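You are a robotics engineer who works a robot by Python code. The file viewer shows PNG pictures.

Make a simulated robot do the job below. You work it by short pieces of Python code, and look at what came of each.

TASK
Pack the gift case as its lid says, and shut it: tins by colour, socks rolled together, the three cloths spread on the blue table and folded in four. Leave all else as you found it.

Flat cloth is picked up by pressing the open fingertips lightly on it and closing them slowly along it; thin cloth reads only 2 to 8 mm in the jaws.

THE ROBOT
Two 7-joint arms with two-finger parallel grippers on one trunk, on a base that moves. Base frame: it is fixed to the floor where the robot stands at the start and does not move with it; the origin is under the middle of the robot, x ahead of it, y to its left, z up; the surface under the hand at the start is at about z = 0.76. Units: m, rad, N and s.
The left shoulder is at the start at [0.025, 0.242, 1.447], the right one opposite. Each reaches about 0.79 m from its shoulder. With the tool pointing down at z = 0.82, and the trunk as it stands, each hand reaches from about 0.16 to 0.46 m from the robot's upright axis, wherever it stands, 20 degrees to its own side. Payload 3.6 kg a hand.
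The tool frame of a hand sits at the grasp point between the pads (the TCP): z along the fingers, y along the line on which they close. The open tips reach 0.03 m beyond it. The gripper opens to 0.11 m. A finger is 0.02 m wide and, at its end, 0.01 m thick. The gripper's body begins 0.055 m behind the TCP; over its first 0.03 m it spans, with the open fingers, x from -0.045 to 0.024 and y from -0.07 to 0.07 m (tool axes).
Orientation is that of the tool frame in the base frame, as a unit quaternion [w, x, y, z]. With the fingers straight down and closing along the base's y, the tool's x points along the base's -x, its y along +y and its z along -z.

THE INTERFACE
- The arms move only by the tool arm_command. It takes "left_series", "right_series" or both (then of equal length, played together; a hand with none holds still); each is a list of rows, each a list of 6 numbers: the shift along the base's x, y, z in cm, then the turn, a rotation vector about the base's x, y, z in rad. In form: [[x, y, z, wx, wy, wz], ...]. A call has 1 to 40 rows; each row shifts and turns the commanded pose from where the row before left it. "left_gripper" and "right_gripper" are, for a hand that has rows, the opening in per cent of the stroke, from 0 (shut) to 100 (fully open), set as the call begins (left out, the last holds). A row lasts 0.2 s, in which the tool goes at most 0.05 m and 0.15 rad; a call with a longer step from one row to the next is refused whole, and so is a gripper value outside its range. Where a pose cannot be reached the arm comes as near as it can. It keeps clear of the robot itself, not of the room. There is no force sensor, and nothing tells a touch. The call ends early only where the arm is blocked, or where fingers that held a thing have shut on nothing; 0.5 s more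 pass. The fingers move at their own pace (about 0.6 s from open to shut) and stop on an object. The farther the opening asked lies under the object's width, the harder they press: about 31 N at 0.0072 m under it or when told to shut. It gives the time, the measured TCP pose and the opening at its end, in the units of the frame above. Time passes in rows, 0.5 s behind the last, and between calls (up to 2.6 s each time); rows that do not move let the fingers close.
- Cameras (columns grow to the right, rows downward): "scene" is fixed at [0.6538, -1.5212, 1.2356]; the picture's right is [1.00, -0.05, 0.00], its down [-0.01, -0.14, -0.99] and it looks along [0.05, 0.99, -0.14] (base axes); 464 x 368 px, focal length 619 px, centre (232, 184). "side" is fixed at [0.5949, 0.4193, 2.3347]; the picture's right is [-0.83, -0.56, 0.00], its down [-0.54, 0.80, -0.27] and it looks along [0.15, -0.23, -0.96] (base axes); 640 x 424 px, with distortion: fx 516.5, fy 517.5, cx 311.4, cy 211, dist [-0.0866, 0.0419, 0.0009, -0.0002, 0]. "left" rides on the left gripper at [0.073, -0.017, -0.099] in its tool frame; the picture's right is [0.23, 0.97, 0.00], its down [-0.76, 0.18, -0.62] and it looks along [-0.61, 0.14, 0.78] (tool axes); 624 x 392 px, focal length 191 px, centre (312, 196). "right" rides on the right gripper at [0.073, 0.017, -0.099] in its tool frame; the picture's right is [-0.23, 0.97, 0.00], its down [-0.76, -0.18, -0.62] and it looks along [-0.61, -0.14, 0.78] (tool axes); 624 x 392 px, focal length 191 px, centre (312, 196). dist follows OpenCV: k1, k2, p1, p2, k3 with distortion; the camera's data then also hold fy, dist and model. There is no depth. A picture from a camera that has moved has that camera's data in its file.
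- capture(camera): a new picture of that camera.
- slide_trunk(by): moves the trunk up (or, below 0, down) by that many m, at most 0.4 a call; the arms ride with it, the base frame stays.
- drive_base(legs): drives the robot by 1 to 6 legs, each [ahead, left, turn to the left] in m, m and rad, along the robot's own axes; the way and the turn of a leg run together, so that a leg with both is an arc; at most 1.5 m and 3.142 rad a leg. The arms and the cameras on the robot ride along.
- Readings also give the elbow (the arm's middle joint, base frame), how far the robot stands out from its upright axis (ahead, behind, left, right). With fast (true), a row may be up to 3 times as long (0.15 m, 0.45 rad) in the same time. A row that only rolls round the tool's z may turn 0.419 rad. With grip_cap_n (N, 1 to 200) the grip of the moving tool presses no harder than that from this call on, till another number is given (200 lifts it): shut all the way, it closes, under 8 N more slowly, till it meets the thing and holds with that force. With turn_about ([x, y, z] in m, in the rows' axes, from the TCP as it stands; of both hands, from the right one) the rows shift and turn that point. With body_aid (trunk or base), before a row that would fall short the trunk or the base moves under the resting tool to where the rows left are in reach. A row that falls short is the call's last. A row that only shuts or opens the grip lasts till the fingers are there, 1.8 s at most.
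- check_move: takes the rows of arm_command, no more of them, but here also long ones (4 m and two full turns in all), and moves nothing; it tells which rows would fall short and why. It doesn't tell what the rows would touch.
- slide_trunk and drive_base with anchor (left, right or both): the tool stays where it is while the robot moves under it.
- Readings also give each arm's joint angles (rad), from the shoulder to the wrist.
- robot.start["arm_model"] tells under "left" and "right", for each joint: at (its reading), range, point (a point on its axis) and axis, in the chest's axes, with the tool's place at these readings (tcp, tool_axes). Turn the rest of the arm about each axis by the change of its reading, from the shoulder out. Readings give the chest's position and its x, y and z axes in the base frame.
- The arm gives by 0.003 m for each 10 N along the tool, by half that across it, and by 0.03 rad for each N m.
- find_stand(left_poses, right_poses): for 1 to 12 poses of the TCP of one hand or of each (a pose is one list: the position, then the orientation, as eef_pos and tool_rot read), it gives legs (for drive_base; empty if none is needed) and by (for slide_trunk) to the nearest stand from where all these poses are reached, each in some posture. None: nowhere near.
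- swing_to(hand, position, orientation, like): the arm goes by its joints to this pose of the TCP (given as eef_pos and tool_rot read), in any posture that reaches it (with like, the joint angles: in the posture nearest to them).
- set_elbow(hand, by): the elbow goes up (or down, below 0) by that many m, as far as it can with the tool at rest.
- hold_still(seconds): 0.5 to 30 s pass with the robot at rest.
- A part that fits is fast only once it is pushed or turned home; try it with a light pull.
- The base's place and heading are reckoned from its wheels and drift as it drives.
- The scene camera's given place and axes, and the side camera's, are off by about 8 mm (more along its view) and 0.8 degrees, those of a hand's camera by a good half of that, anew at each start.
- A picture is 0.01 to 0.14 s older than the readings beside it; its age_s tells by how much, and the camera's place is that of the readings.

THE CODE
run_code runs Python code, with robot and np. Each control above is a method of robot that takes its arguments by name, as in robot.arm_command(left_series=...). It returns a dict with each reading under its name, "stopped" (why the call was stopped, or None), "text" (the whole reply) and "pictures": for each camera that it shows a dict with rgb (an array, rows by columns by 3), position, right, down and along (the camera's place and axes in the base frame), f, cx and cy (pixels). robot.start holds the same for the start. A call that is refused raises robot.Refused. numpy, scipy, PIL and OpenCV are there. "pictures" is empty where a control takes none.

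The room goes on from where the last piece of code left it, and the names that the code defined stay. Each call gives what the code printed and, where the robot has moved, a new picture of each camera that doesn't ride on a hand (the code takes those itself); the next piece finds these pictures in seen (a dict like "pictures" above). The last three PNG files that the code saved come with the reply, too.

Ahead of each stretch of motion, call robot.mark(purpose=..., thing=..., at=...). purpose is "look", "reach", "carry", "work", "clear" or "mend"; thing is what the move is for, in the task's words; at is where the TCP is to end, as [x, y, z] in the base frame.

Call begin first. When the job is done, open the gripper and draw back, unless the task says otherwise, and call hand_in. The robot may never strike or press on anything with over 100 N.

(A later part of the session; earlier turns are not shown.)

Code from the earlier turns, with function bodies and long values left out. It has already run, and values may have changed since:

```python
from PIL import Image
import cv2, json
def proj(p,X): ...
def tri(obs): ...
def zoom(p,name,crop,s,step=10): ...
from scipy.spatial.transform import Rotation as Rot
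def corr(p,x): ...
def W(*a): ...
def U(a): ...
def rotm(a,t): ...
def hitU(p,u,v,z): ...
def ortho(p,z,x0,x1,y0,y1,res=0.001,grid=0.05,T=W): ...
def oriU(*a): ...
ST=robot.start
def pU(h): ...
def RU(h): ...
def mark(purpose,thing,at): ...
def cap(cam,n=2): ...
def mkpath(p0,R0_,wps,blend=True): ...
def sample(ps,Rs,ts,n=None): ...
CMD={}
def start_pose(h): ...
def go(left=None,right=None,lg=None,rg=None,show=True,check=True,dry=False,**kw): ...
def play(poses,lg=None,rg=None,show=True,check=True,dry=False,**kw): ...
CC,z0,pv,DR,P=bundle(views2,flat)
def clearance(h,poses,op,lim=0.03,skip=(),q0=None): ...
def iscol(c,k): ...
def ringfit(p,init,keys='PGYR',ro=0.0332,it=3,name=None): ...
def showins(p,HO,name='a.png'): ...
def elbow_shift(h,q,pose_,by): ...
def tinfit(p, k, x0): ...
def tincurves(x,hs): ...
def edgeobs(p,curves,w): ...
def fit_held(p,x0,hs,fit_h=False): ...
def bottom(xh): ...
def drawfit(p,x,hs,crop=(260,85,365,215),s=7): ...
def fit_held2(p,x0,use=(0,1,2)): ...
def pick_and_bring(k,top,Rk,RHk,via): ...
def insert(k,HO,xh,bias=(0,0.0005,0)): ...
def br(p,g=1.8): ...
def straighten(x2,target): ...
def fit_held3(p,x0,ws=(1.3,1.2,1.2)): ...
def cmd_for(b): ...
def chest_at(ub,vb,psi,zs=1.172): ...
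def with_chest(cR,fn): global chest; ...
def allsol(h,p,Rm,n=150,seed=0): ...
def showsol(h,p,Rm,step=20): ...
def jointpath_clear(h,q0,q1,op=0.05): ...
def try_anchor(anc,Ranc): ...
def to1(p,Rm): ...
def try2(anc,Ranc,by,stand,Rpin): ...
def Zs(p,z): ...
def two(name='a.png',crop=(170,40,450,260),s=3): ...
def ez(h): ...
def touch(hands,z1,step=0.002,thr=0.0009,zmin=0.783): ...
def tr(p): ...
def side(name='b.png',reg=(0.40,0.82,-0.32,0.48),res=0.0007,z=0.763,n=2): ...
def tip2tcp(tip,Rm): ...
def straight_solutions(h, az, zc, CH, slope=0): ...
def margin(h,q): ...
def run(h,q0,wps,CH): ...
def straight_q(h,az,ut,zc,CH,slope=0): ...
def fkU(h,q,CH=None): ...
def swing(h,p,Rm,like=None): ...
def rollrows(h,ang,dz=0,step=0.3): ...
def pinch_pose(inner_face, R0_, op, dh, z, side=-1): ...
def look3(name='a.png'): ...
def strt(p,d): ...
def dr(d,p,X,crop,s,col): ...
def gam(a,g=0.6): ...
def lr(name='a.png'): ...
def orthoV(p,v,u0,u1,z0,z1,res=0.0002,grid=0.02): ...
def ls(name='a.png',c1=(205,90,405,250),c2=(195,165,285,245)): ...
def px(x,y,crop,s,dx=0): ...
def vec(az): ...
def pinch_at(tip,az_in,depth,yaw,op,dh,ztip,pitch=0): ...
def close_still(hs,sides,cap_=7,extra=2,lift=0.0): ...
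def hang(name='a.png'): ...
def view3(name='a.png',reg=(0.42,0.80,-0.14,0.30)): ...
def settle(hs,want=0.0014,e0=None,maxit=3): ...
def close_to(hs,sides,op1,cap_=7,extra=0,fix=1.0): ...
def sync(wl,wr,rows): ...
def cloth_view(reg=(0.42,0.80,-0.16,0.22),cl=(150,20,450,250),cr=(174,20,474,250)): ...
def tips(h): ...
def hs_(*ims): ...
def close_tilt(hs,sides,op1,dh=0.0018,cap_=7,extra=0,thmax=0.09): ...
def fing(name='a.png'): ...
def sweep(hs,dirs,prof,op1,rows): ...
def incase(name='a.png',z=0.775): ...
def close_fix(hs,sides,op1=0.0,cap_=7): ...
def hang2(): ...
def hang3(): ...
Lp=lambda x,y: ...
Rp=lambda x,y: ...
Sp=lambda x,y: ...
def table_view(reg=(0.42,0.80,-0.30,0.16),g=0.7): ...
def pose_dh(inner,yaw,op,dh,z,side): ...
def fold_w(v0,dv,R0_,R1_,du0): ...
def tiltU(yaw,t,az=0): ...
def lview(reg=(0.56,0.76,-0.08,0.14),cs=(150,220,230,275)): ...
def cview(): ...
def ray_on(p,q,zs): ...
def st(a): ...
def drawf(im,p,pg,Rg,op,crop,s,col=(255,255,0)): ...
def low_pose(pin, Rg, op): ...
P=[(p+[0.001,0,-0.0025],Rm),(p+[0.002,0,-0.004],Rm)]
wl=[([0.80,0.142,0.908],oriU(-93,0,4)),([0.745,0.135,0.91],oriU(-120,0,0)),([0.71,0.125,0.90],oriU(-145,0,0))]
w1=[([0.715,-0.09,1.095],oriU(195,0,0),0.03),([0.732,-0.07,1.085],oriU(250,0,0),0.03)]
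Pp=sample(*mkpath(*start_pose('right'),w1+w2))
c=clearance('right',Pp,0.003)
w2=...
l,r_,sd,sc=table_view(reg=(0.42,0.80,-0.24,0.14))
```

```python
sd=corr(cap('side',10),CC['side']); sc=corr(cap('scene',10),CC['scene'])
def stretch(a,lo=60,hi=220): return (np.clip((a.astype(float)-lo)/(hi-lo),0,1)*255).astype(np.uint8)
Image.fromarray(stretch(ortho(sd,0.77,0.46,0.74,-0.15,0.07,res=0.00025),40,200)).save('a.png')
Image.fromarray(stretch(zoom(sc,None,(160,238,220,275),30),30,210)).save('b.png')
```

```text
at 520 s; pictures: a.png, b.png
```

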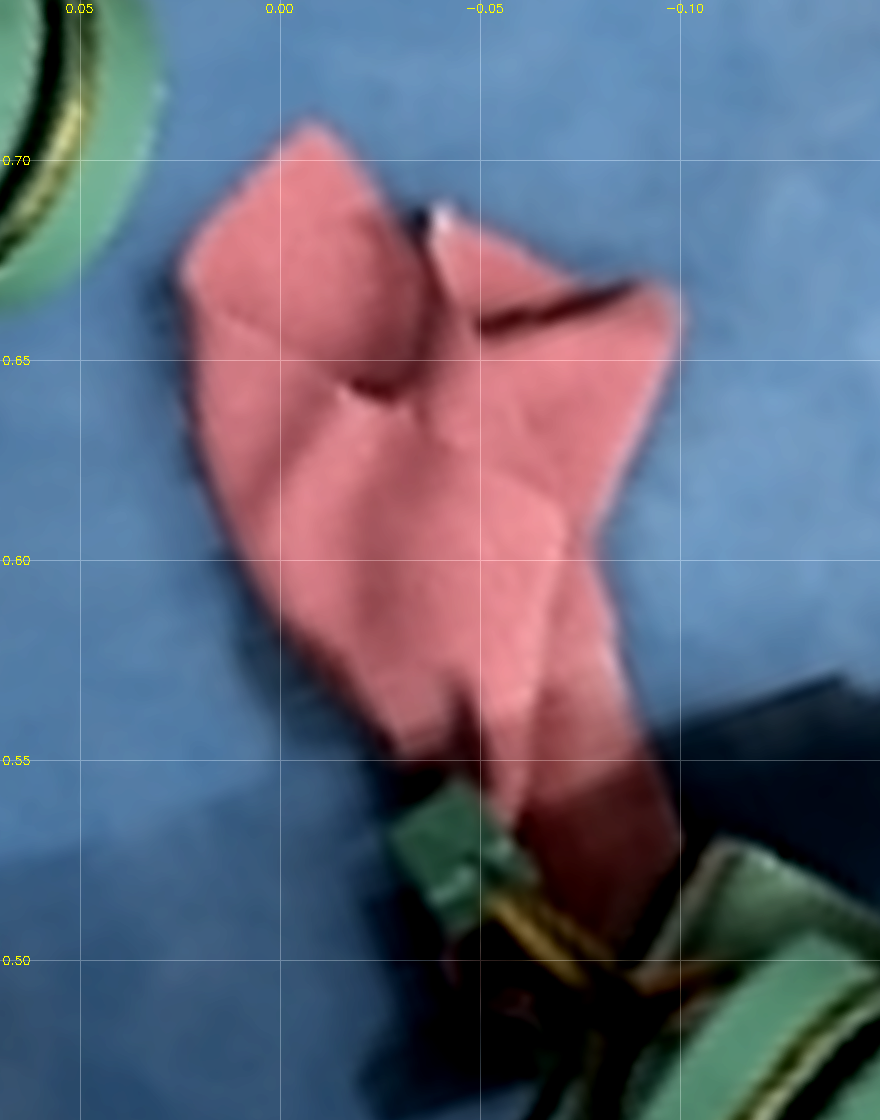

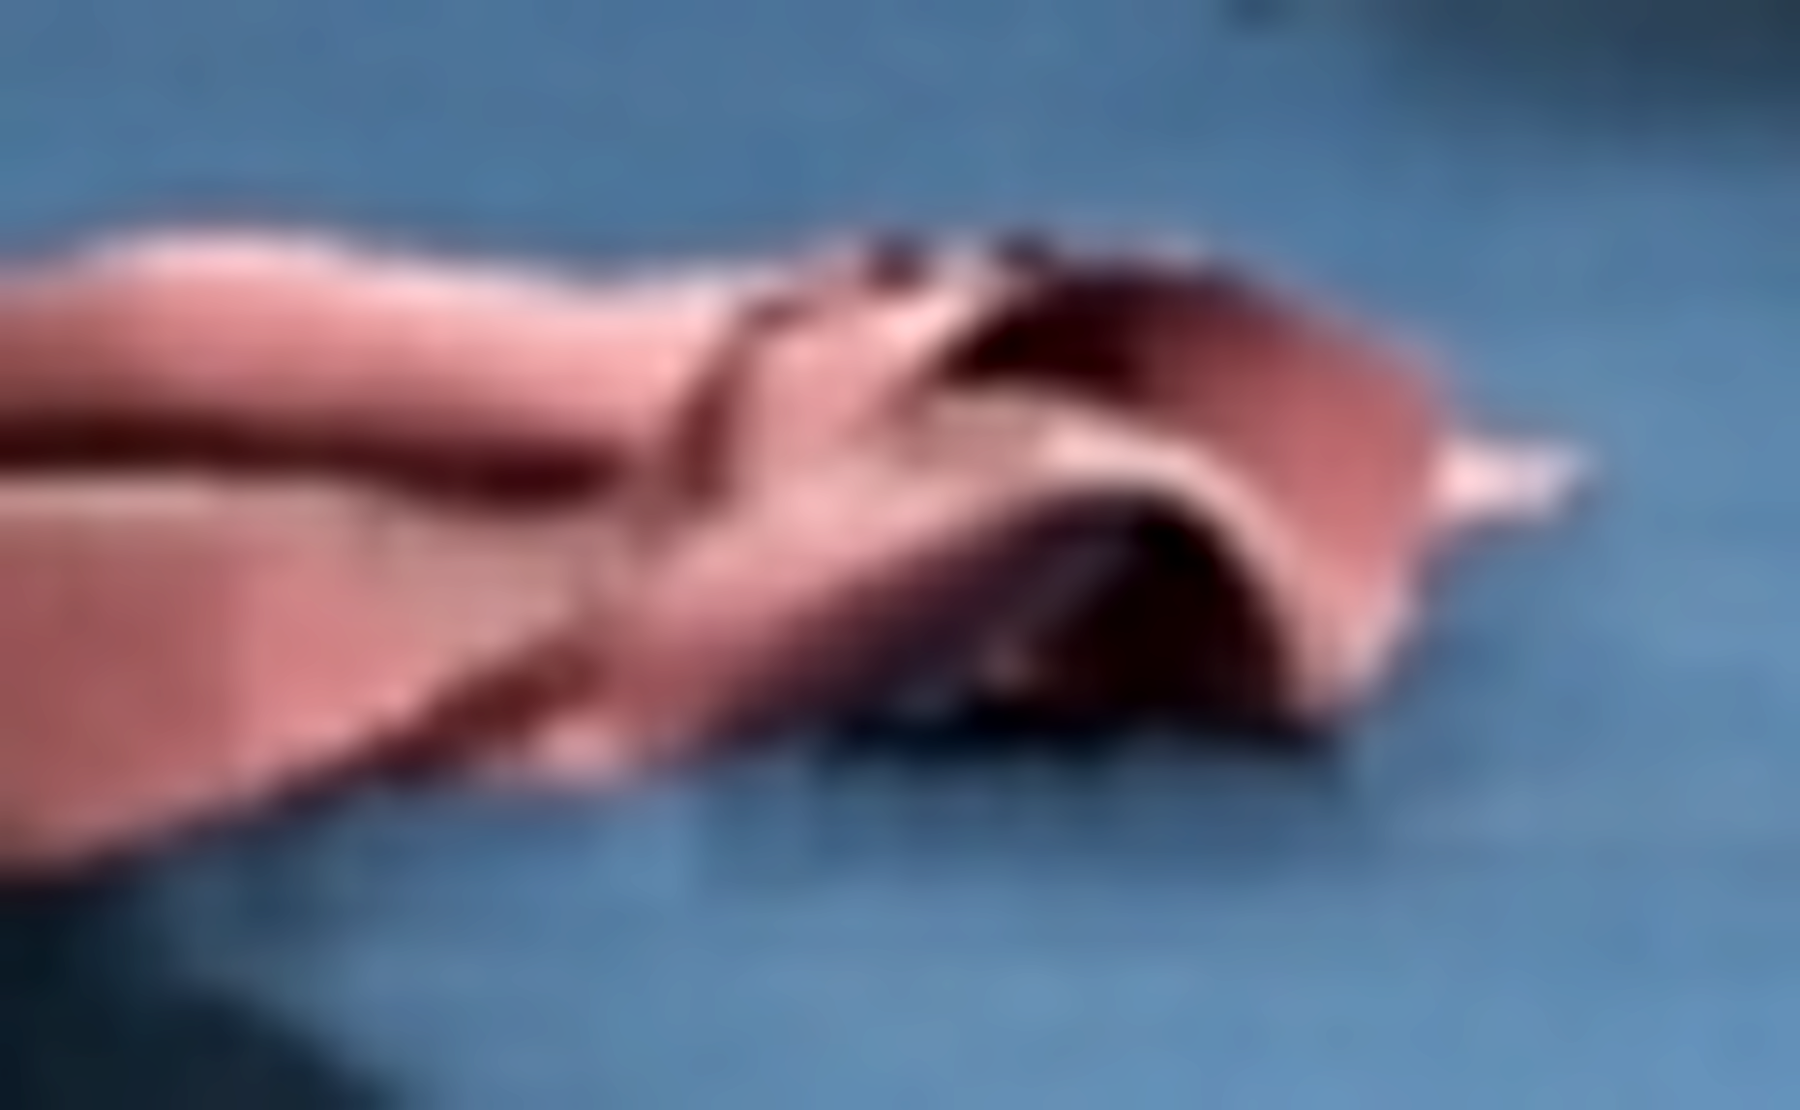

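```python
mark('reach','pink cloth',[0.70,-0.01,0.80])
go(left=[([0.69,0.06,0.888],oriU(-160,0,0),0.025),([0.675,0.005,0.868],oriU(-172,0,0),0.02)])
l=corr(cap('left',4),CC['left']); LP1=l
Image.fromarray(gam(zoom(l,None,(230,40,470,230),6),0.85)).save('a.png')
Image.fromarray(stretch(ortho(l,0.77,0.54,0.74,-0.15,0.07,res=0.00025),40,220)).save('b.png')
```

```text
left err mm [-2.9  1.1  0.6] rot [0.    0.002 0.001]
t 521.7 base [ 0.1876 -0.1346] 2.0 chest [ 0.2478 -0.1315  1.1715] out [0.59, 0.31, 0.44, 0.31]
  left [0.6721 0.0061 0.8686] z [-0.  0. -1.] y [ 0.14 -0.99 -0.  ] open 0.0438 elbow [0.53 0.25 1.12] q [ 1.57  0.53 -1.7   1.7  -2.23  1.65  0.8 ]
  right [ 0.4868 -0.0745  0.809 ] z [-0.    0.01 -1.  ] y [ 0.86 -0.5  -0.  ] open 0.0024 elbow [ 0.52 -0.36  0.97] q [ 1.06  0.09 -1.56  1.88  1.64 -2.12 -1.69]
at 522 s; pictures: scene, side, a.png, b.png
```

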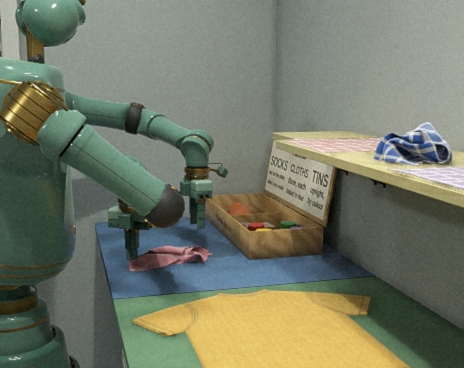

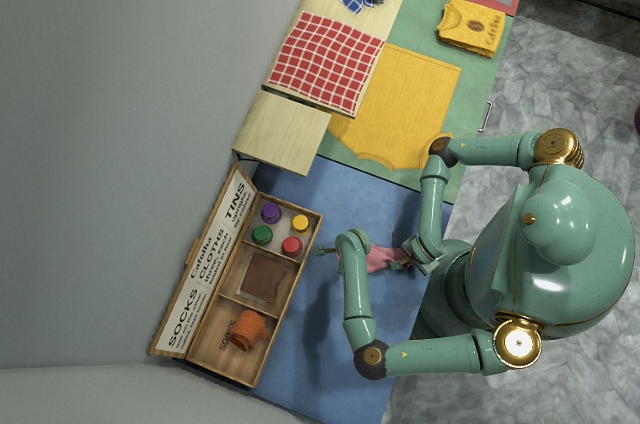

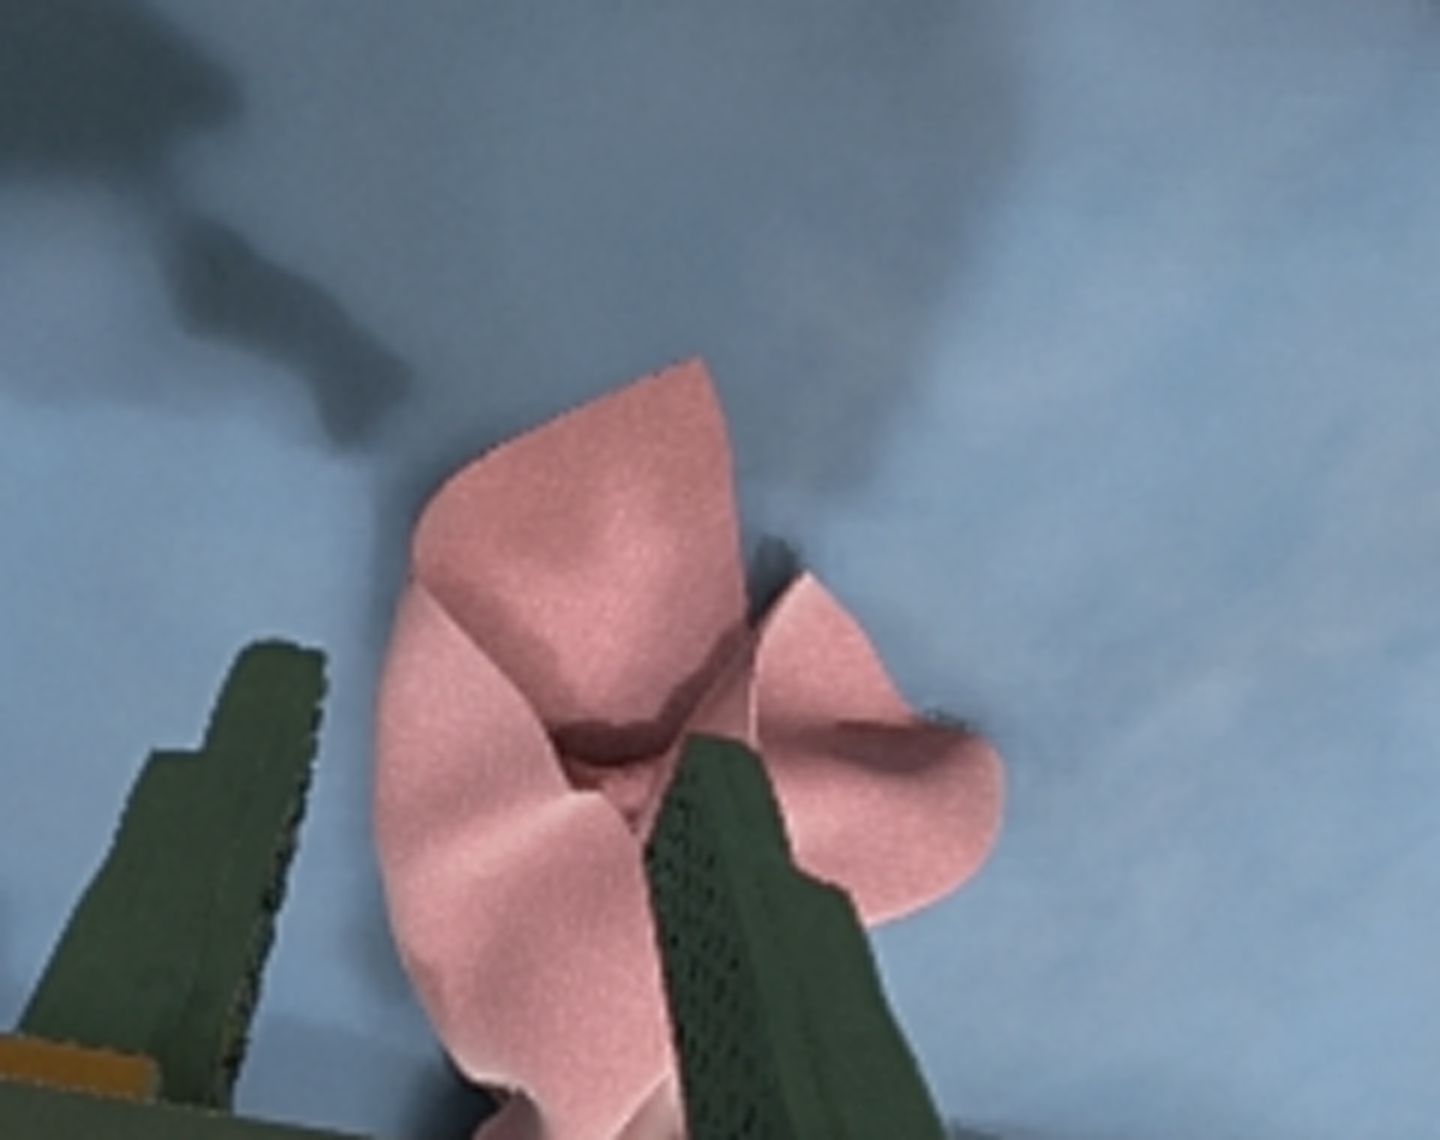

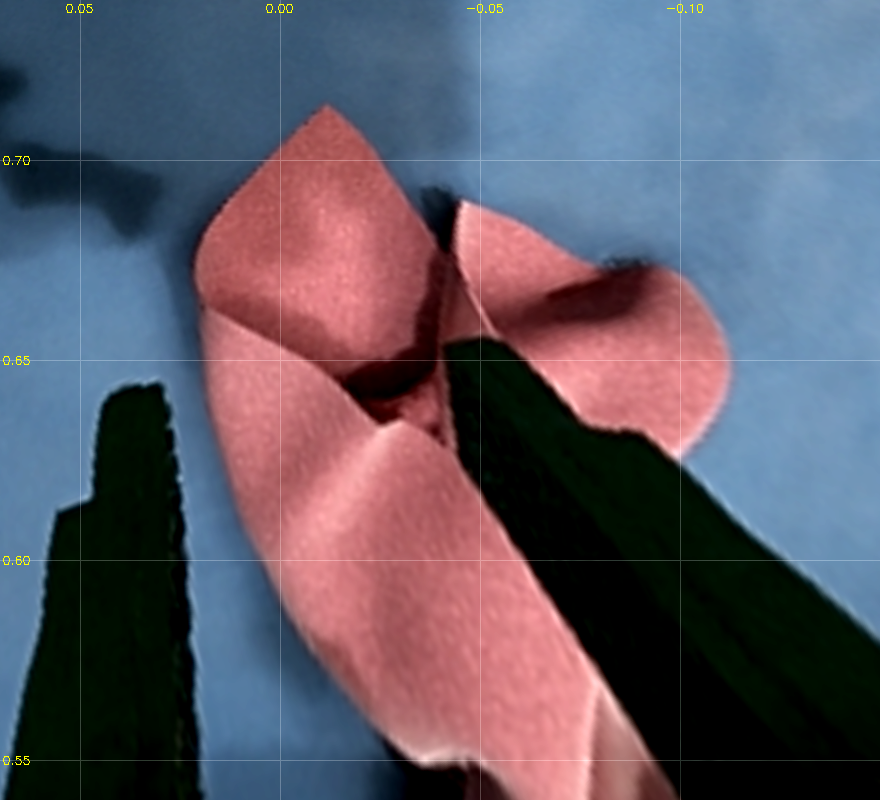

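```python
cL=(230,40,470,230); cS=(170,238,220,275)
sc=corr(cap('scene',10),CC['scene'])
im=stretch(zoom(sc,None,cS,34),30,210).copy()
pts={'C':(697,357),'D':(806,572),'e1':(757,650),'e2':(756,745),'b1':(860,630),'b2':(912,712),'f':(990,745),'Cl':(420,530),'Cr':(748,620)}
for k,q in pts.items():
    zs=np.arange(0.76,0.811,0.01); X=np.array([hitU(LP1,*px(*q,cL,6),z) for z in zs]); uv=(proj(sc,W(X))-cS[:2])*34
    for z,w in zip(zs,uv): cv2.circle(im,tuple(int(t) for t in w),4,(255,255,0),-1)
    cv2.polylines(im,[uv.astype(np.int32)],False,(255,255,0),1); cv2.putText(im,k,tuple(int(t) for t in uv[0]+[4,18]),0,0.8,(255,255,255),2)
    print(k,X[[0,1,2,3,4]].round(3).tolist())
Image.fromarray(im).save('a.png')
```

```text
C [[0.713, -0.013, 0.76], [0.714, -0.011, 0.77], [0.715, -0.008, 0.78], [0.717, -0.006, 0.79], [0.718, -0.004, 0.8]]
D [[0.688, -0.049, 0.76], [0.69, -0.045, 0.77], [0.693, -0.041, 0.78], [0.695, -0.037, 0.79], [0.698, -0.033, 0.8]]
e1 [[0.671, -0.048, 0.76], [0.674, -0.044, 0.77], [0.677, -0.04, 0.78], [0.681, -0.036, 0.79], [0.684, -0.032, 0.8]]
e2 [[0.652, -0.058, 0.76], [0.656, -0.054, 0.77], [0.661, -0.049, 0.78], [0.665, -0.045, 0.79], [0.669, -0.04, 0.8]]
b1 [[0.681, -0.064, 0.76], [0.684, -0.06, 0.77], [0.687, -0.055, 0.78], [0.69, -0.05, 0.79], [0.693, -0.046, 0.8]]
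b2 [[0.67, -0.083, 0.76], [0.674, -0.078, 0.77], [0.677, -0.072, 0.78], [0.68, -0.067, 0.79], [0.684, -0.061, 0.8]]
f [[0.67, -0.102, 0.76], [0.673, -0.096, 0.77], [0.676, -0.09, 0.78], [0.68, -0.083, 0.79], [0.683, -0.077, 0.8]]
Cl [[0.669, 0.021, 0.76], [0.672, 0.021, 0.77], [0.676, 0.022, 0.78], [0.679, 0.022, 0.79], [0.683, 0.023, 0.8]]
Cr [[0.675, -0.043, 0.76], [0.678, -0.04, 0.77], [0.682, -0.036, 0.78], [0.685, -0.032, 0.79], [0.688, -0.029, 0.8]]
at 522 s; pictures: a.png
```

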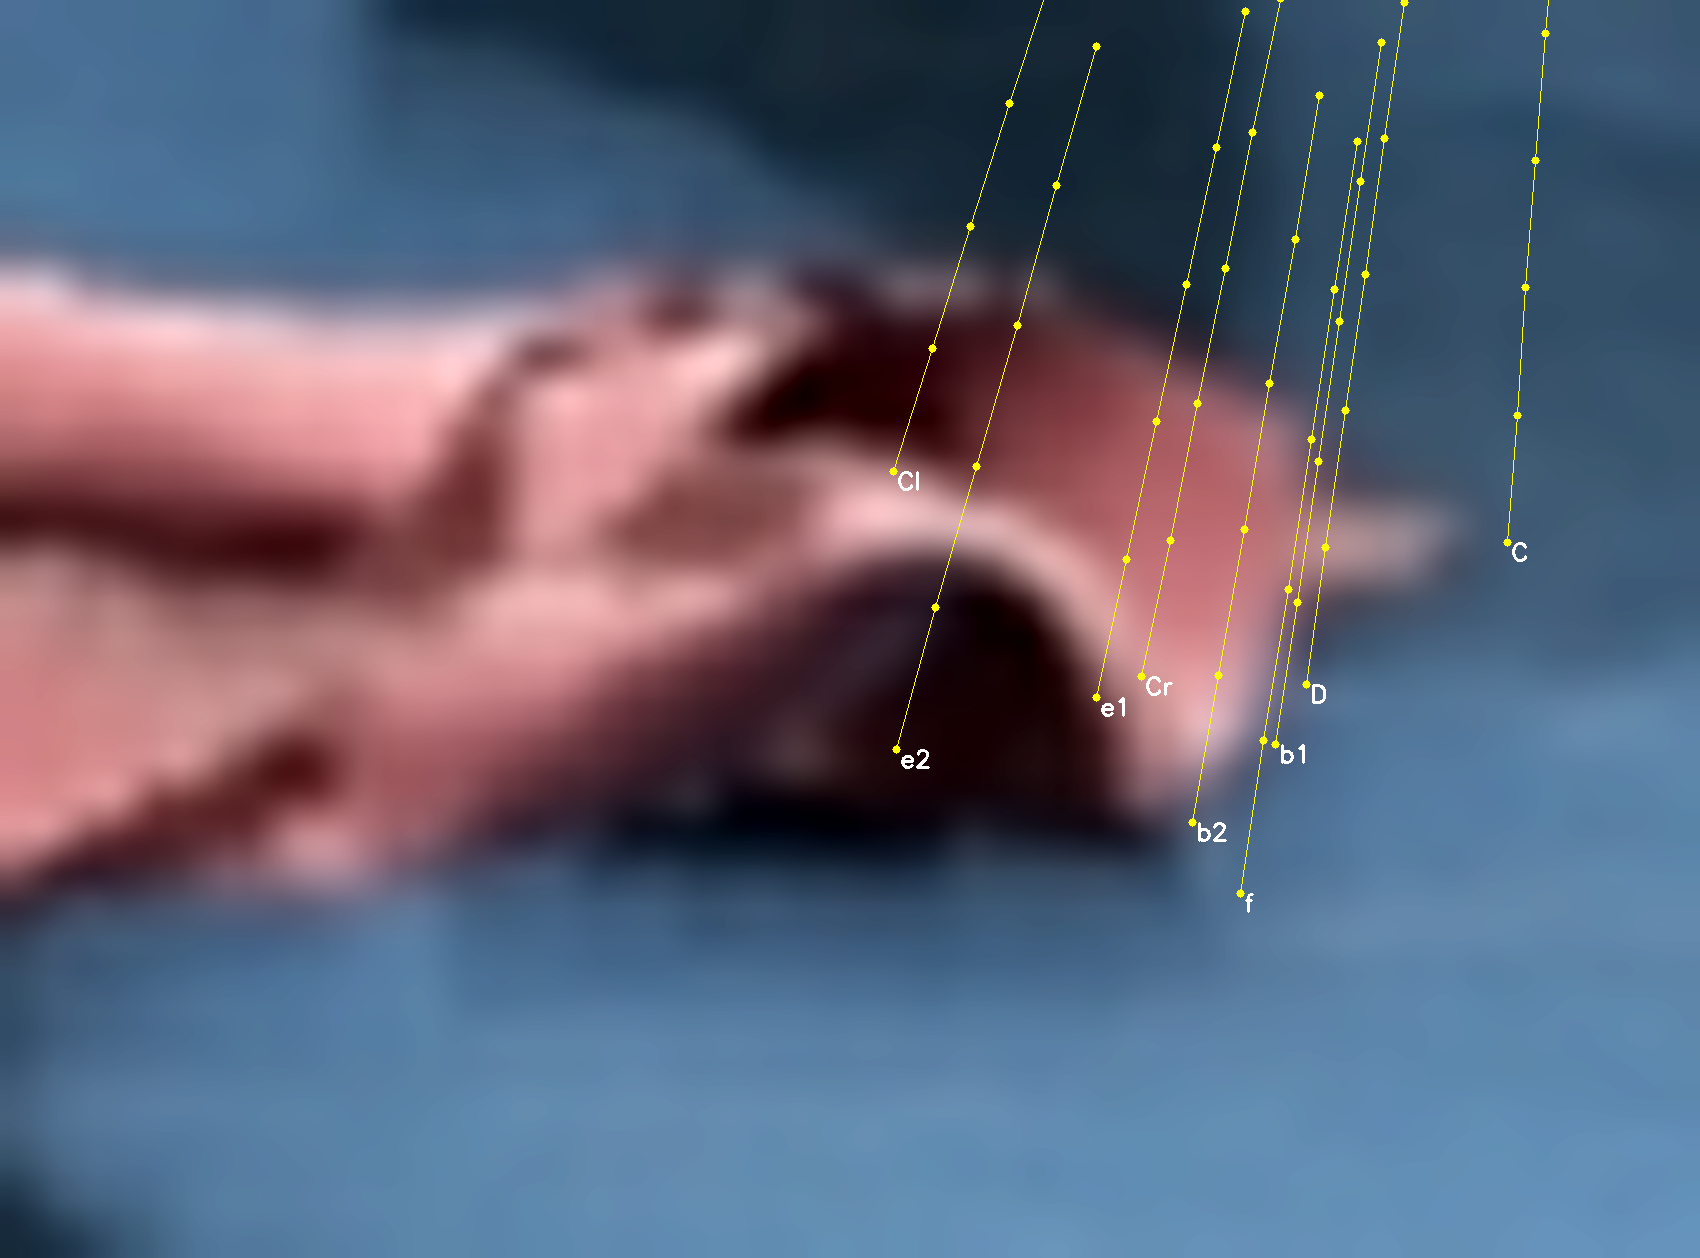

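```python
pD,RD=pose_dh(np.array([0.666,-0.069]),135,0.046,-0.002,0.7605,1); print(pD,RD[:,1])
mark('reach','pink cloth',pD)
p,Rm=start_pose('right'); pl_,Rl_=start_pose('left')
wr=[(p+[-0.003,0,0.002],Rm),(p+[-0.002,0,0.03],oriU(235,0,0)),([0.56,-0.085,0.868],oriU(195,0,0)),([0.66,-0.062,0.868],oriU(145,0,0)),(pD+[0,0,0.055],RD)]
wl=[(pl_+[0.003,0.012,0],oriU(-166,0,0)),([0.685,0.045,0.866],oriU(-152,0,0)),([0.698,0.105,0.862],oriU(-120,0,0)),([0.70,0.128,0.858],oriU(-94,0,0)),([0.70,0.13,0.856],oriU(-88,0,0))]
P=sync(wl,wr,[2,2,6,7,3])
print([round(np.linalg.norm(a[0]-b[0]),3) for a,b in zip(P['left'],P['right'])][::2])
play(P,dry=True); c=clearance('left',P['left'],0.04); print(np.array([x[2][3] for x in c[::4]]).round(2))
play(P,lg=0.044,rg=0.046,grip_cap_n=20)
r_=corr(cap('right',4),CC['right']); RP3=r_; sd=corr(cap('side',4),CC['side']); sc=corr(cap('scene',6),CC['scene'])
im=gam(zoom(r_,None,(190,50,430,230),5),0.85).copy()
Image.fromarray(drawf(im,r_,pD,RD,0.046,(190,50,430,230),5)).save('a.png')
Image.fromarray(stretch(zoom(sc,None,(150,235,220,280),24),30,210)).save('b.png')
```

```text
[ 0.6813 -0.0537  0.7915] [-0.7064 -0.7064 -0.0435]
Traceback (most recent call last):
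  File "code224", line 5, in <module>
    wr=[(p+[-0.003,0,0.002],Rm),(p+[-0.002,0,0.03],oriU(235,0,0)),([0.56,-0.085,0.868],oriU(195,0,0)),([0.66,-0.062,0.868],oriU(145,0,0)),(pD+[0,0,0.055],RD)]
                                                   ~~~~^^^^^^^^^
  File "code9", line 4, in oriU
    def oriU(*a): return (RT.inv()*ori(*a)).as_matrix()
                                   ~~~^^^^
  File "code5", line 15, in ori
    return RT*Rot.from_euler('z',yaw,degrees=True)*Rot.from_euler('y',-pitch,degrees=True)*Rot.from_euler('x',roll,degrees=True)*RD
           ~~~~~~~~~~~~~~~~~~~~~~~~~~~~~~~~~~~~~~~~~~~~~~~~~~~~~~~~~~~~~~~~~~~~~~~~~~~~~~~~~~~~~~~~~~~~~~~~~~~~~~~~~~~~~~~~~~~~~^~~
TypeError: Argument 'other' has incorrect type (expected scipy.spatial.transform._rotation.Rotation, got numpy.ndarray)
at 522 s; pictures: none, as the robot has not moved
```

```python
RD=Rot.from_matrix(np.diag([-1.,1.,-1.]))
print(np.abs(oriU(240,0,0)-CMD['right'][1]).max(), np.abs(oriU(-172,0,0)-CMD['left'][1]).max())
print(np.abs(oriU(-90,0,28)[:,2]).round(2))
```

```text
0.0 0.0
[0.47 0.   0.88]
at 522 s; pictures: none, as the robot has not moved
```

```python
pD,RotD=pose_dh(np.array([0.666,-0.069]),135,0.046,-0.002,0.7605,1)
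mark('reach','pink cloth',pD)
p,Rm=start_pose('right'); pl_,Rl_=start_pose('left')
wr=[(p+[-0.003,0,0.002],Rm),(p+[-0.002,0,0.03],oriU(235,0,0)),([0.56,-0.085,0.868],oriU(195,0,0)),([0.66,-0.062,0.868],oriU(148,0,0)),(pD+[0,0,0.055],RotD)]
wl=[(pl_+[0.003,0.012,0],oriU(-166,0,0)),([0.685,0.045,0.866],oriU(-152,0,0)),([0.698,0.105,0.862],oriU(-120,0,0)),([0.70,0.128,0.858],oriU(-94,0,0)),([0.70,0.13,0.856],oriU(-88,0,0))]
P=sync(wl,wr,[2,2,6,7,3])
print([round(np.linalg.norm(a[0]-b[0]),3) for a,b in zip(P['left'],P['right'])][::2])
c=clearance('left',P['left'],0.04); el=np.array([x[2][3] for x in c]); print(el[::4].round(2)); assert el[:,1].max()<0.40
play(P,lg=0.044,rg=0.046,grip_cap_n=20)
r_=corr(cap('right',4),CC['right']); RP3=r_; sd=corr(cap('side',4),CC['side']); sc=corr(cap('scene',6),CC['scene'])
im=gam(zoom(r_,None,(190,50,430,230),5),0.85).copy()
Image.fromarray(drawf(im,r_,pD,RotD,0.046,(190,50,430,230),5)).save('a.png')
Image.fromarray(stretch(zoom(sc,None,(150,235,220,280),24),30,210)).save('b.png')
```

```text
[np.float64(0.217), np.float64(0.227), np.float64(0.232), np.float64(0.23), np.float64(0.232), np.float64(0.227), np.float64(0.213), np.float64(0.202), np.float64(0.194), np.float64(0.188)]
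left 20 rows; ik err 0.0002 end q [ 1.41  0.77 -1.49  1.61 -2.34  1.72  1.89] elbow [0.48 0.32 1.09] {}
[[0.53 0.25 1.12]
 [0.52 0.28 1.11]
 [0.5  0.3  1.11]
 [0.49 0.31 1.1 ]
 [0.48 0.32 1.1 ]]
left err mm [-2.8  1.9  0.3] rot [ 0.004 -0.005 -0.003]
right err mm [-0.3  1.6  0.7] rot [-0.003 -0.01  -0.006]
t 526.0 base [ 0.1876 -0.1346] 2.0 chest [ 0.248  -0.1313  1.1711] out [0.57, 0.31, 0.51, 0.3]
  left [0.6972 0.1319 0.8563] z [ 0.  0. -1.] y [1.   0.03 0.  ] open 0.0438 elbow [0.48 0.32 1.1 ] q [ 1.42  0.78 -1.51  1.63 -2.33  1.71  1.9 ]
  right [ 0.6811 -0.0521  0.8472] z [ 0.04  0.03 -1.  ] y [-0.71 -0.7  -0.05] open 0.0456 elbow [ 0.56 -0.32  1.05] q [ 1.33 -0.03 -1.43  1.23  1.7  -1.86 -0.49]
at 526 s; pictures: scene, side, a.png, b.png
```

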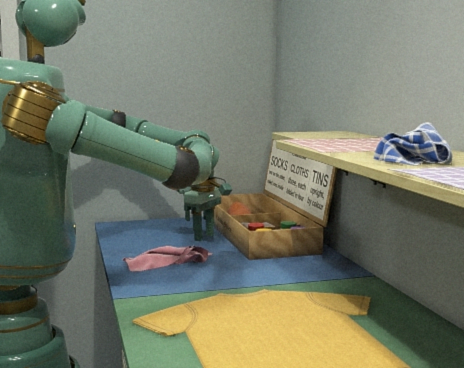

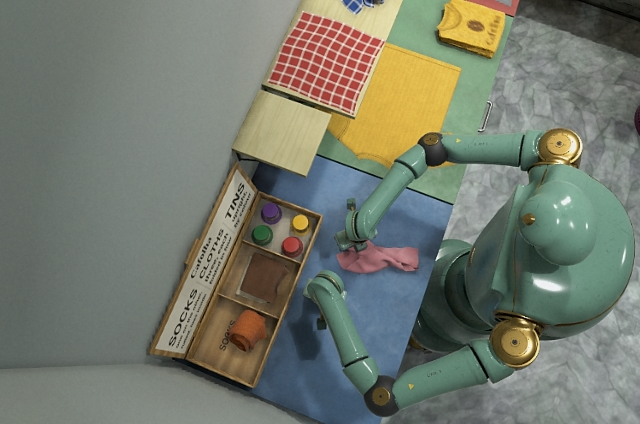

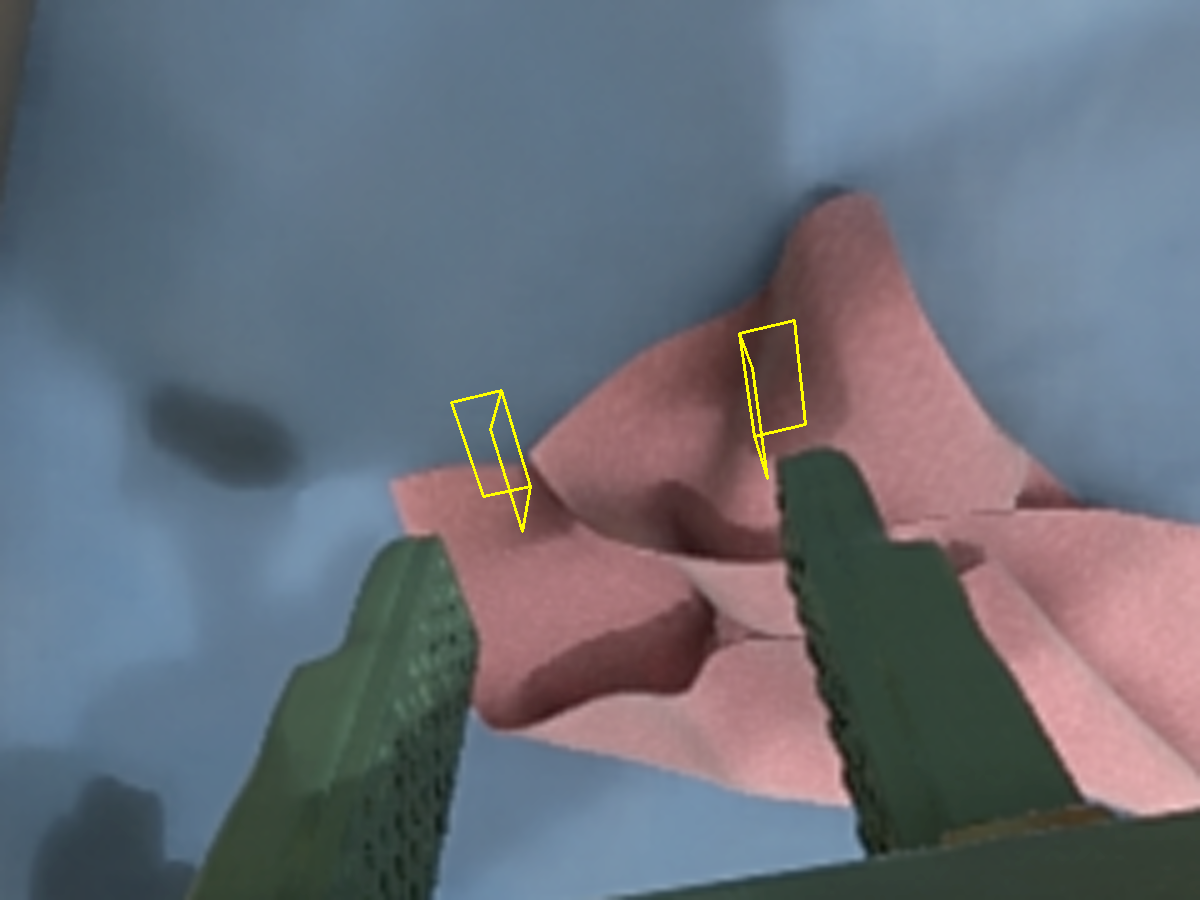

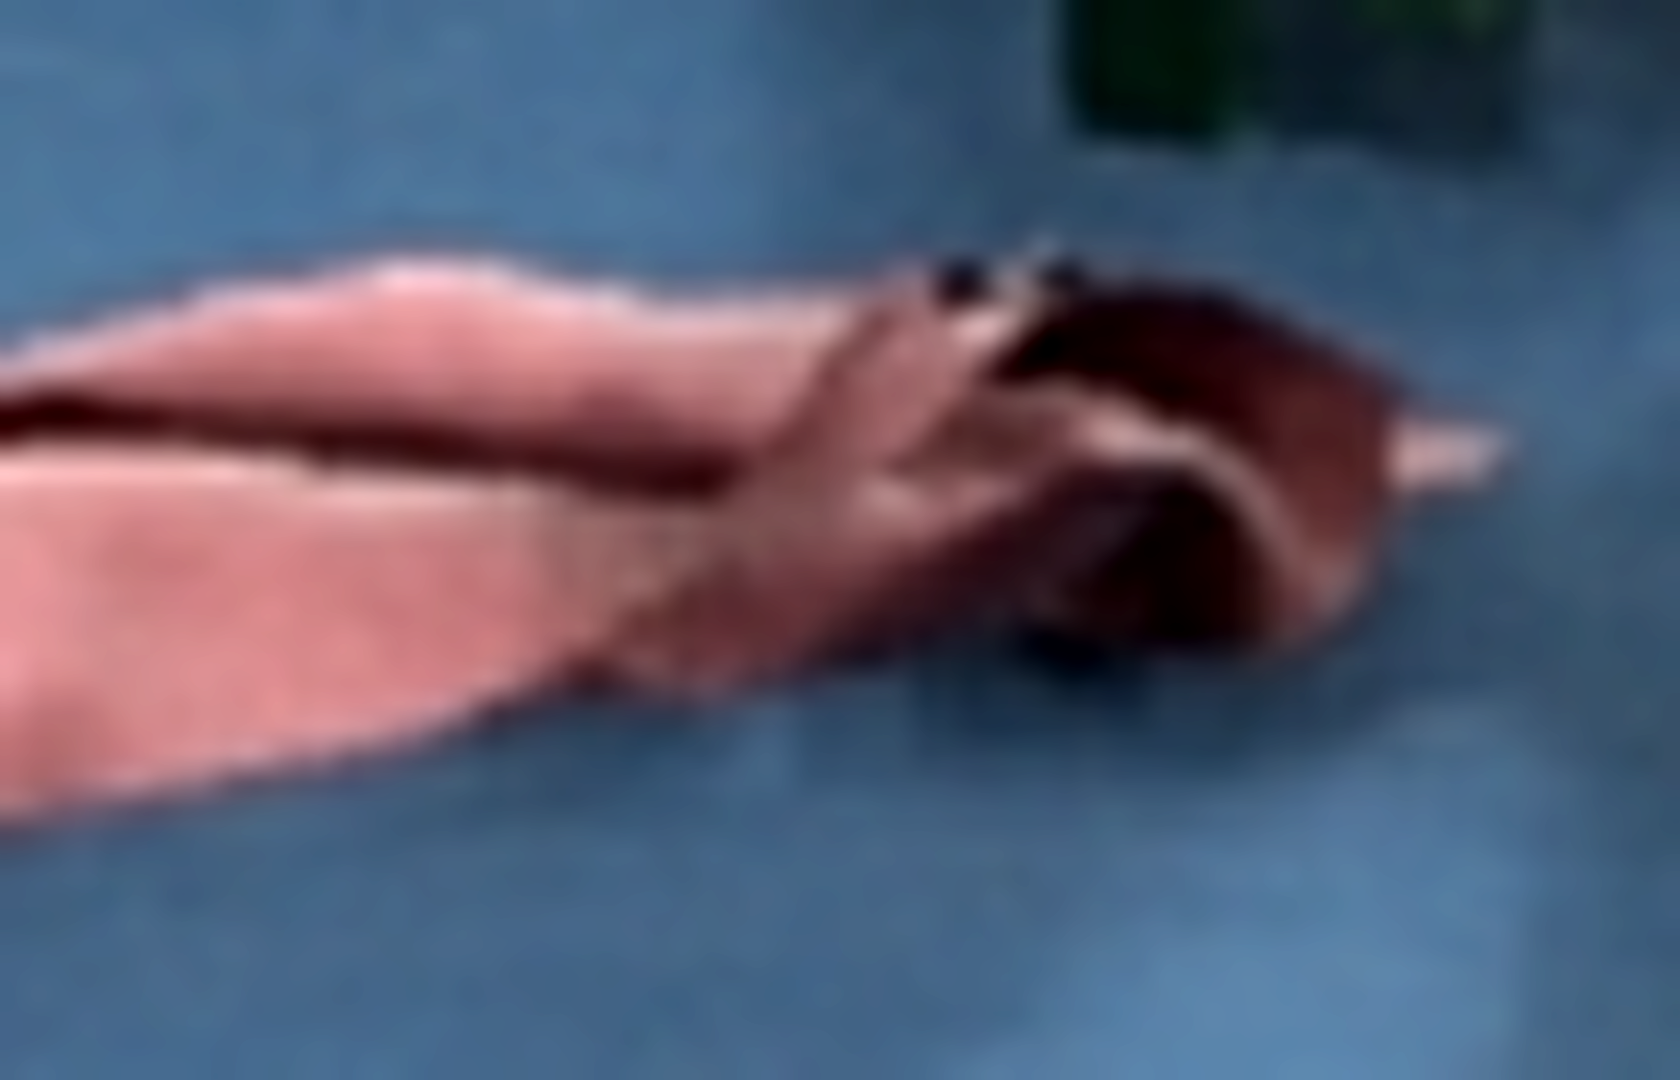

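```python
cR3=(190,50,430,230)
for k,q1,q2 in[('C',(697,357),(391,482)),('D',(806,572),(531,455))]:
    X,res=tri([(LP1,*px(*q1,cL,6)),(RP3,*px(*q2,cR3,5))]); print(k,U(X).round(4),res)
for k,q,zs in[('C',(391,482),[0.762]),('D',(531,455),[0.775,0.78,0.785]),('be',(640,355),[0.762,0.768]),('b2',(755,295),[0.762]),('E2a',(600,535),[0.785,0.79]),('E2b',(690,558),[0.79,0.795]),('Cedge',(530,465),[0.762])]:
    print(k,[hitU(RP3,*px(*q,cR3,5),z).round(4).tolist() for z in zs])
```

```text
C [ 0.7146 -0.0132  0.7603] [0.002, 0.002]
D [ 0.6945 -0.0417  0.7783] [0.0023, 0.0023]
C [[0.7166, -0.0146, 0.762]]
D [[0.6965, -0.0409, 0.775], [0.697, -0.043, 0.78], [0.6975, -0.0452, 0.785]]
be [[0.6873, -0.0634, 0.762], [0.6882, -0.065, 0.768]]
b2 [[0.6757, -0.0832, 0.762]]
E2a [[0.6794, -0.0386, 0.785], [0.6805, -0.041, 0.79]]
E2b [[0.6645, -0.046, 0.79], [0.6662, -0.0481, 0.795]]
Cedge [[0.6943, -0.0334, 0.762]]
at 526 s; pictures: none, as the robot has not moved
```

```python
pD,RotD=pose_dh(np.array([0.6685,-0.0705]),135,0.046,-0.004,0.7595,1)
go(right=[(pD+[0,0,0.025],RotD,0.012),(pD+[0,0,0.006],RotD,0.006),(pD,RotD,0.003)])
print(ez('right'))
def rview(cr=(220,80,400,230),cs=(160,235,220,280)):
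    r_=corr(cap('right',3),CC['right']); sc=corr(cap('scene',6),CC['scene'])
    hs_(gam(zoom(r_,None,cr,5),0.75),gam(zoom(sc,None,cs,16),0.6)).save('a.png'); return r_,sc
r_,sc=rview()
```

```text
right err mm [-0.   2.3  3.4] rot [-0.006 -0.008 -0.003]
t 527.9 base [ 0.1876 -0.1346] 2.0 chest [ 0.2469 -0.1317  1.1712] out [0.57, 0.31, 0.51, 0.3]
  left [0.6967 0.1318 0.8566] z [ 0.  0. -1.] y [1.   0.03 0.  ] open 0.0438 elbow [0.48 0.32 1.1 ] q [ 1.42  0.78 -1.51  1.63 -2.33  1.71  1.9 ]
  right [ 0.6828 -0.0538  0.7948] z [ 0.07  0.06 -1.  ] y [-0.71 -0.7  -0.09] open 0.0456 elbow [ 0.55 -0.32  1.02] q [ 1.23 -0.03 -1.44  1.16  1.53 -1.7  -0.61]
0.0034136367720271066
at 528 s; pictures: scene, side, a.png
```

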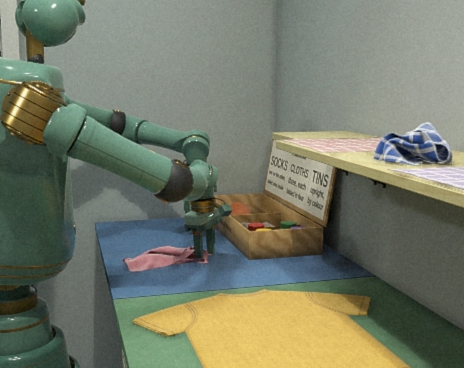

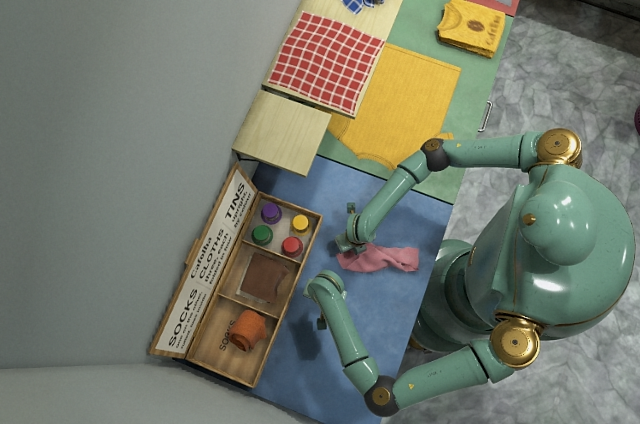

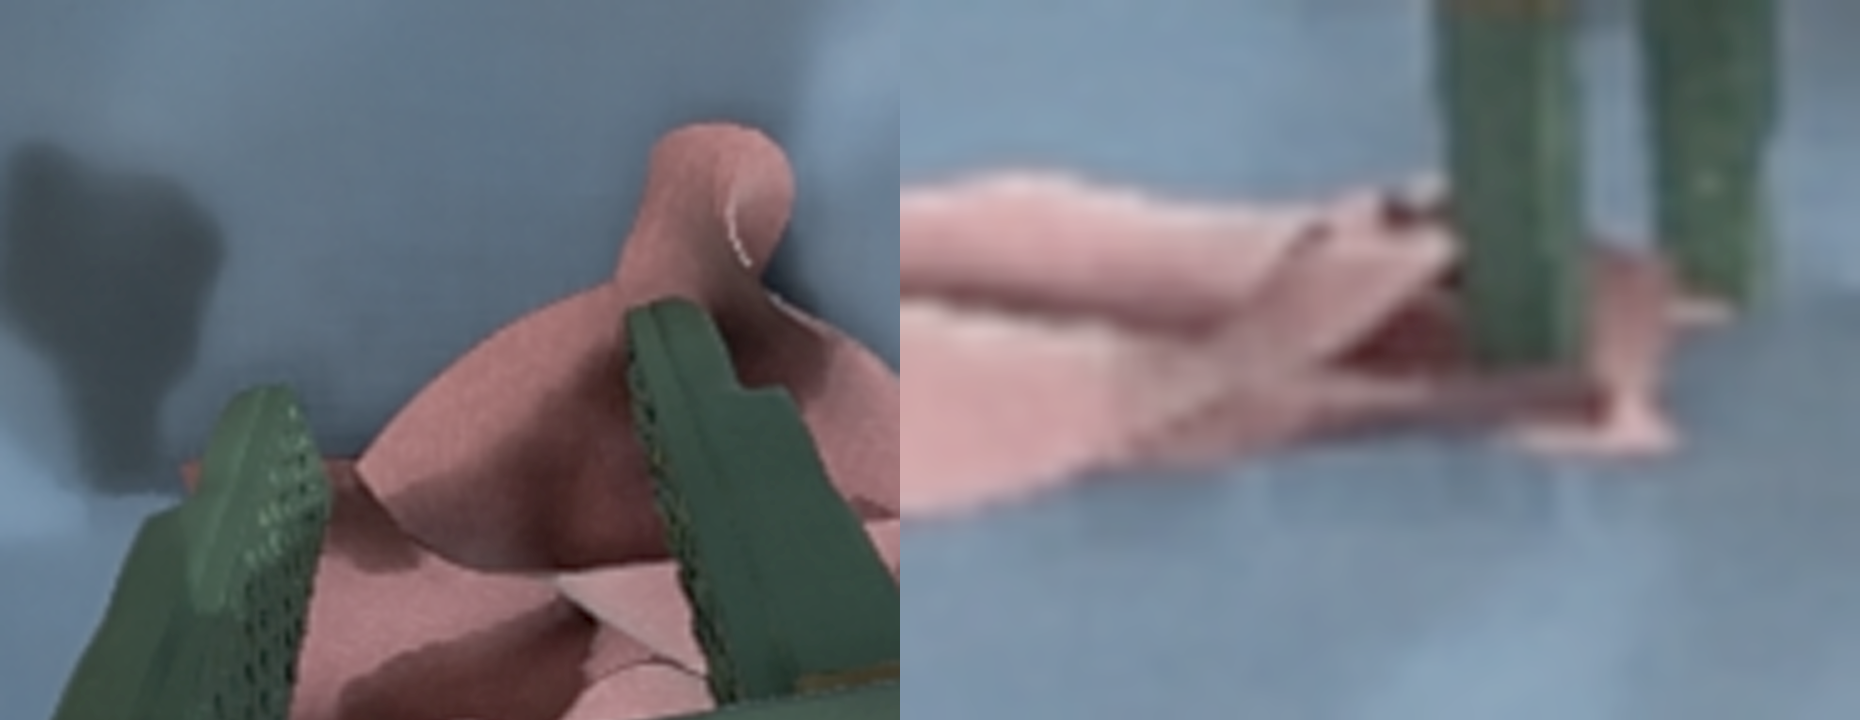

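```python
for z in(0.772,0.777,0.782):
    X=hitU(r_,*px(358,465,(220,80,400,230),5),z); print(X.round(4),'tool',(RU('right').T@(X-pU('right'))).round(4),(proj(sc,W(X[None]))[0]-[160,235])*16+[900,0])
for sg in(1,-1):
    X=pU('right')+RU('right')@np.array([0.01,sg*0.028,0.03]); print(sg,X.round(4),(proj(sc,W(X[None]))[0]-[160,235])*16+[900,0])
for q in[(470,350),(560,300),(400,410)]:
    for z in(0.763,0.77):
        X=hitU(r_,*px(*q,(220,80,400,230),5),z); print(q,X.round(4),'tool',(RU('right').T@(X-pU('right'))).round(4))
```

```text
[ 0.6949 -0.0394  0.772 ] tool [-0.0019 -0.0166  0.0243] [1704.8248  283.8254]
[ 0.6956 -0.0427  0.777 ] tool [ 0.001  -0.0152  0.0192] [1713.2536  260.1018]
[ 0.6964 -0.046   0.782 ] tool [ 0.0039 -0.0139  0.0141] [1722.2965  236.2301]
1 [ 0.6722 -0.0789  0.7625] [1626.8759  412.0522]
-1 [ 0.7117 -0.0395  0.7675] [1801.3286  302.7458]
(470, 350) [ 0.6891 -0.0604  0.763 ] tool [0.0088 0.003  0.0317]
(470, 350) [ 0.6905 -0.0635  0.77  ] tool [0.012  0.0036 0.0247]
(560, 300) [ 0.6827 -0.0738  0.763 ] tool [0.0138 0.017  0.0306]
(560, 300) [ 0.6844 -0.0762  0.77  ] tool [0.0167 0.0168 0.0236]
(400, 410) [ 0.6928 -0.046   0.763 ] tool [ 0.0012 -0.0097  0.0328]
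(400, 410) [ 0.6939 -0.0499  0.77  ] tool [ 0.0048 -0.0084  0.0257]
at 528 s; pictures: none, as the robot has not moved
```

```python
def close_up(h,s,op1,dh,thmax=0.2,rise=0.0,extra=0):
    p,Rm=start_pose(h); op0=ST[h+'_opening']; I=p+Rm@np.array([0,s*op0/2,0.03]); th0=np.arcsin(-s*Rm[2,1]); P=[]
    n=int(np.ceil((op0-op1)/0.00264))+extra
    for i in range(1,n+1):
        op=max(op0-0.00264*i,op1,0.003); th=max(th0,min(thmax,np.arcsin(min(1,dh/op)))); R1=Rm@rotm([1,0,0],s*(th-th0))
        P.append((I+[0,0,rise*min(1,i/max(1,n-extra))]-R1@np.array([0,s*op/2,0.03]),R1))
    return play({h:P},op1 if h=='left' else None,op1 if h=='right' else None,check=False,grip_cap_n=7)
close_up('right',1,0.022,0.003)
r_,sc=rview()
```

```text
right err mm [0.2 2.7 4.2] rot [-0.002 -0.01   0.001]
t 530.2 base [ 0.1876 -0.1346] 2.0 chest [ 0.2472 -0.1313  1.171 ] out [0.57, 0.31, 0.51, 0.3]
  left [0.6968 0.132  0.8564] z [ 0.  0. -1.] y [1.   0.03 0.  ] open 0.0438 elbow [0.48 0.32 1.1 ] q [ 1.42  0.78 -1.51  1.63 -2.33  1.71  1.9 ]
  right [ 0.6737 -0.0629  0.7949] z [ 0.11  0.09 -0.99] y [-0.7  -0.7  -0.14] open 0.0219 elbow [ 0.55 -0.35  1.01] q [ 1.21  0.05 -1.45  1.31  1.47 -1.67 -0.56]
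at 530 s; pictures: scene, side, a.png
```

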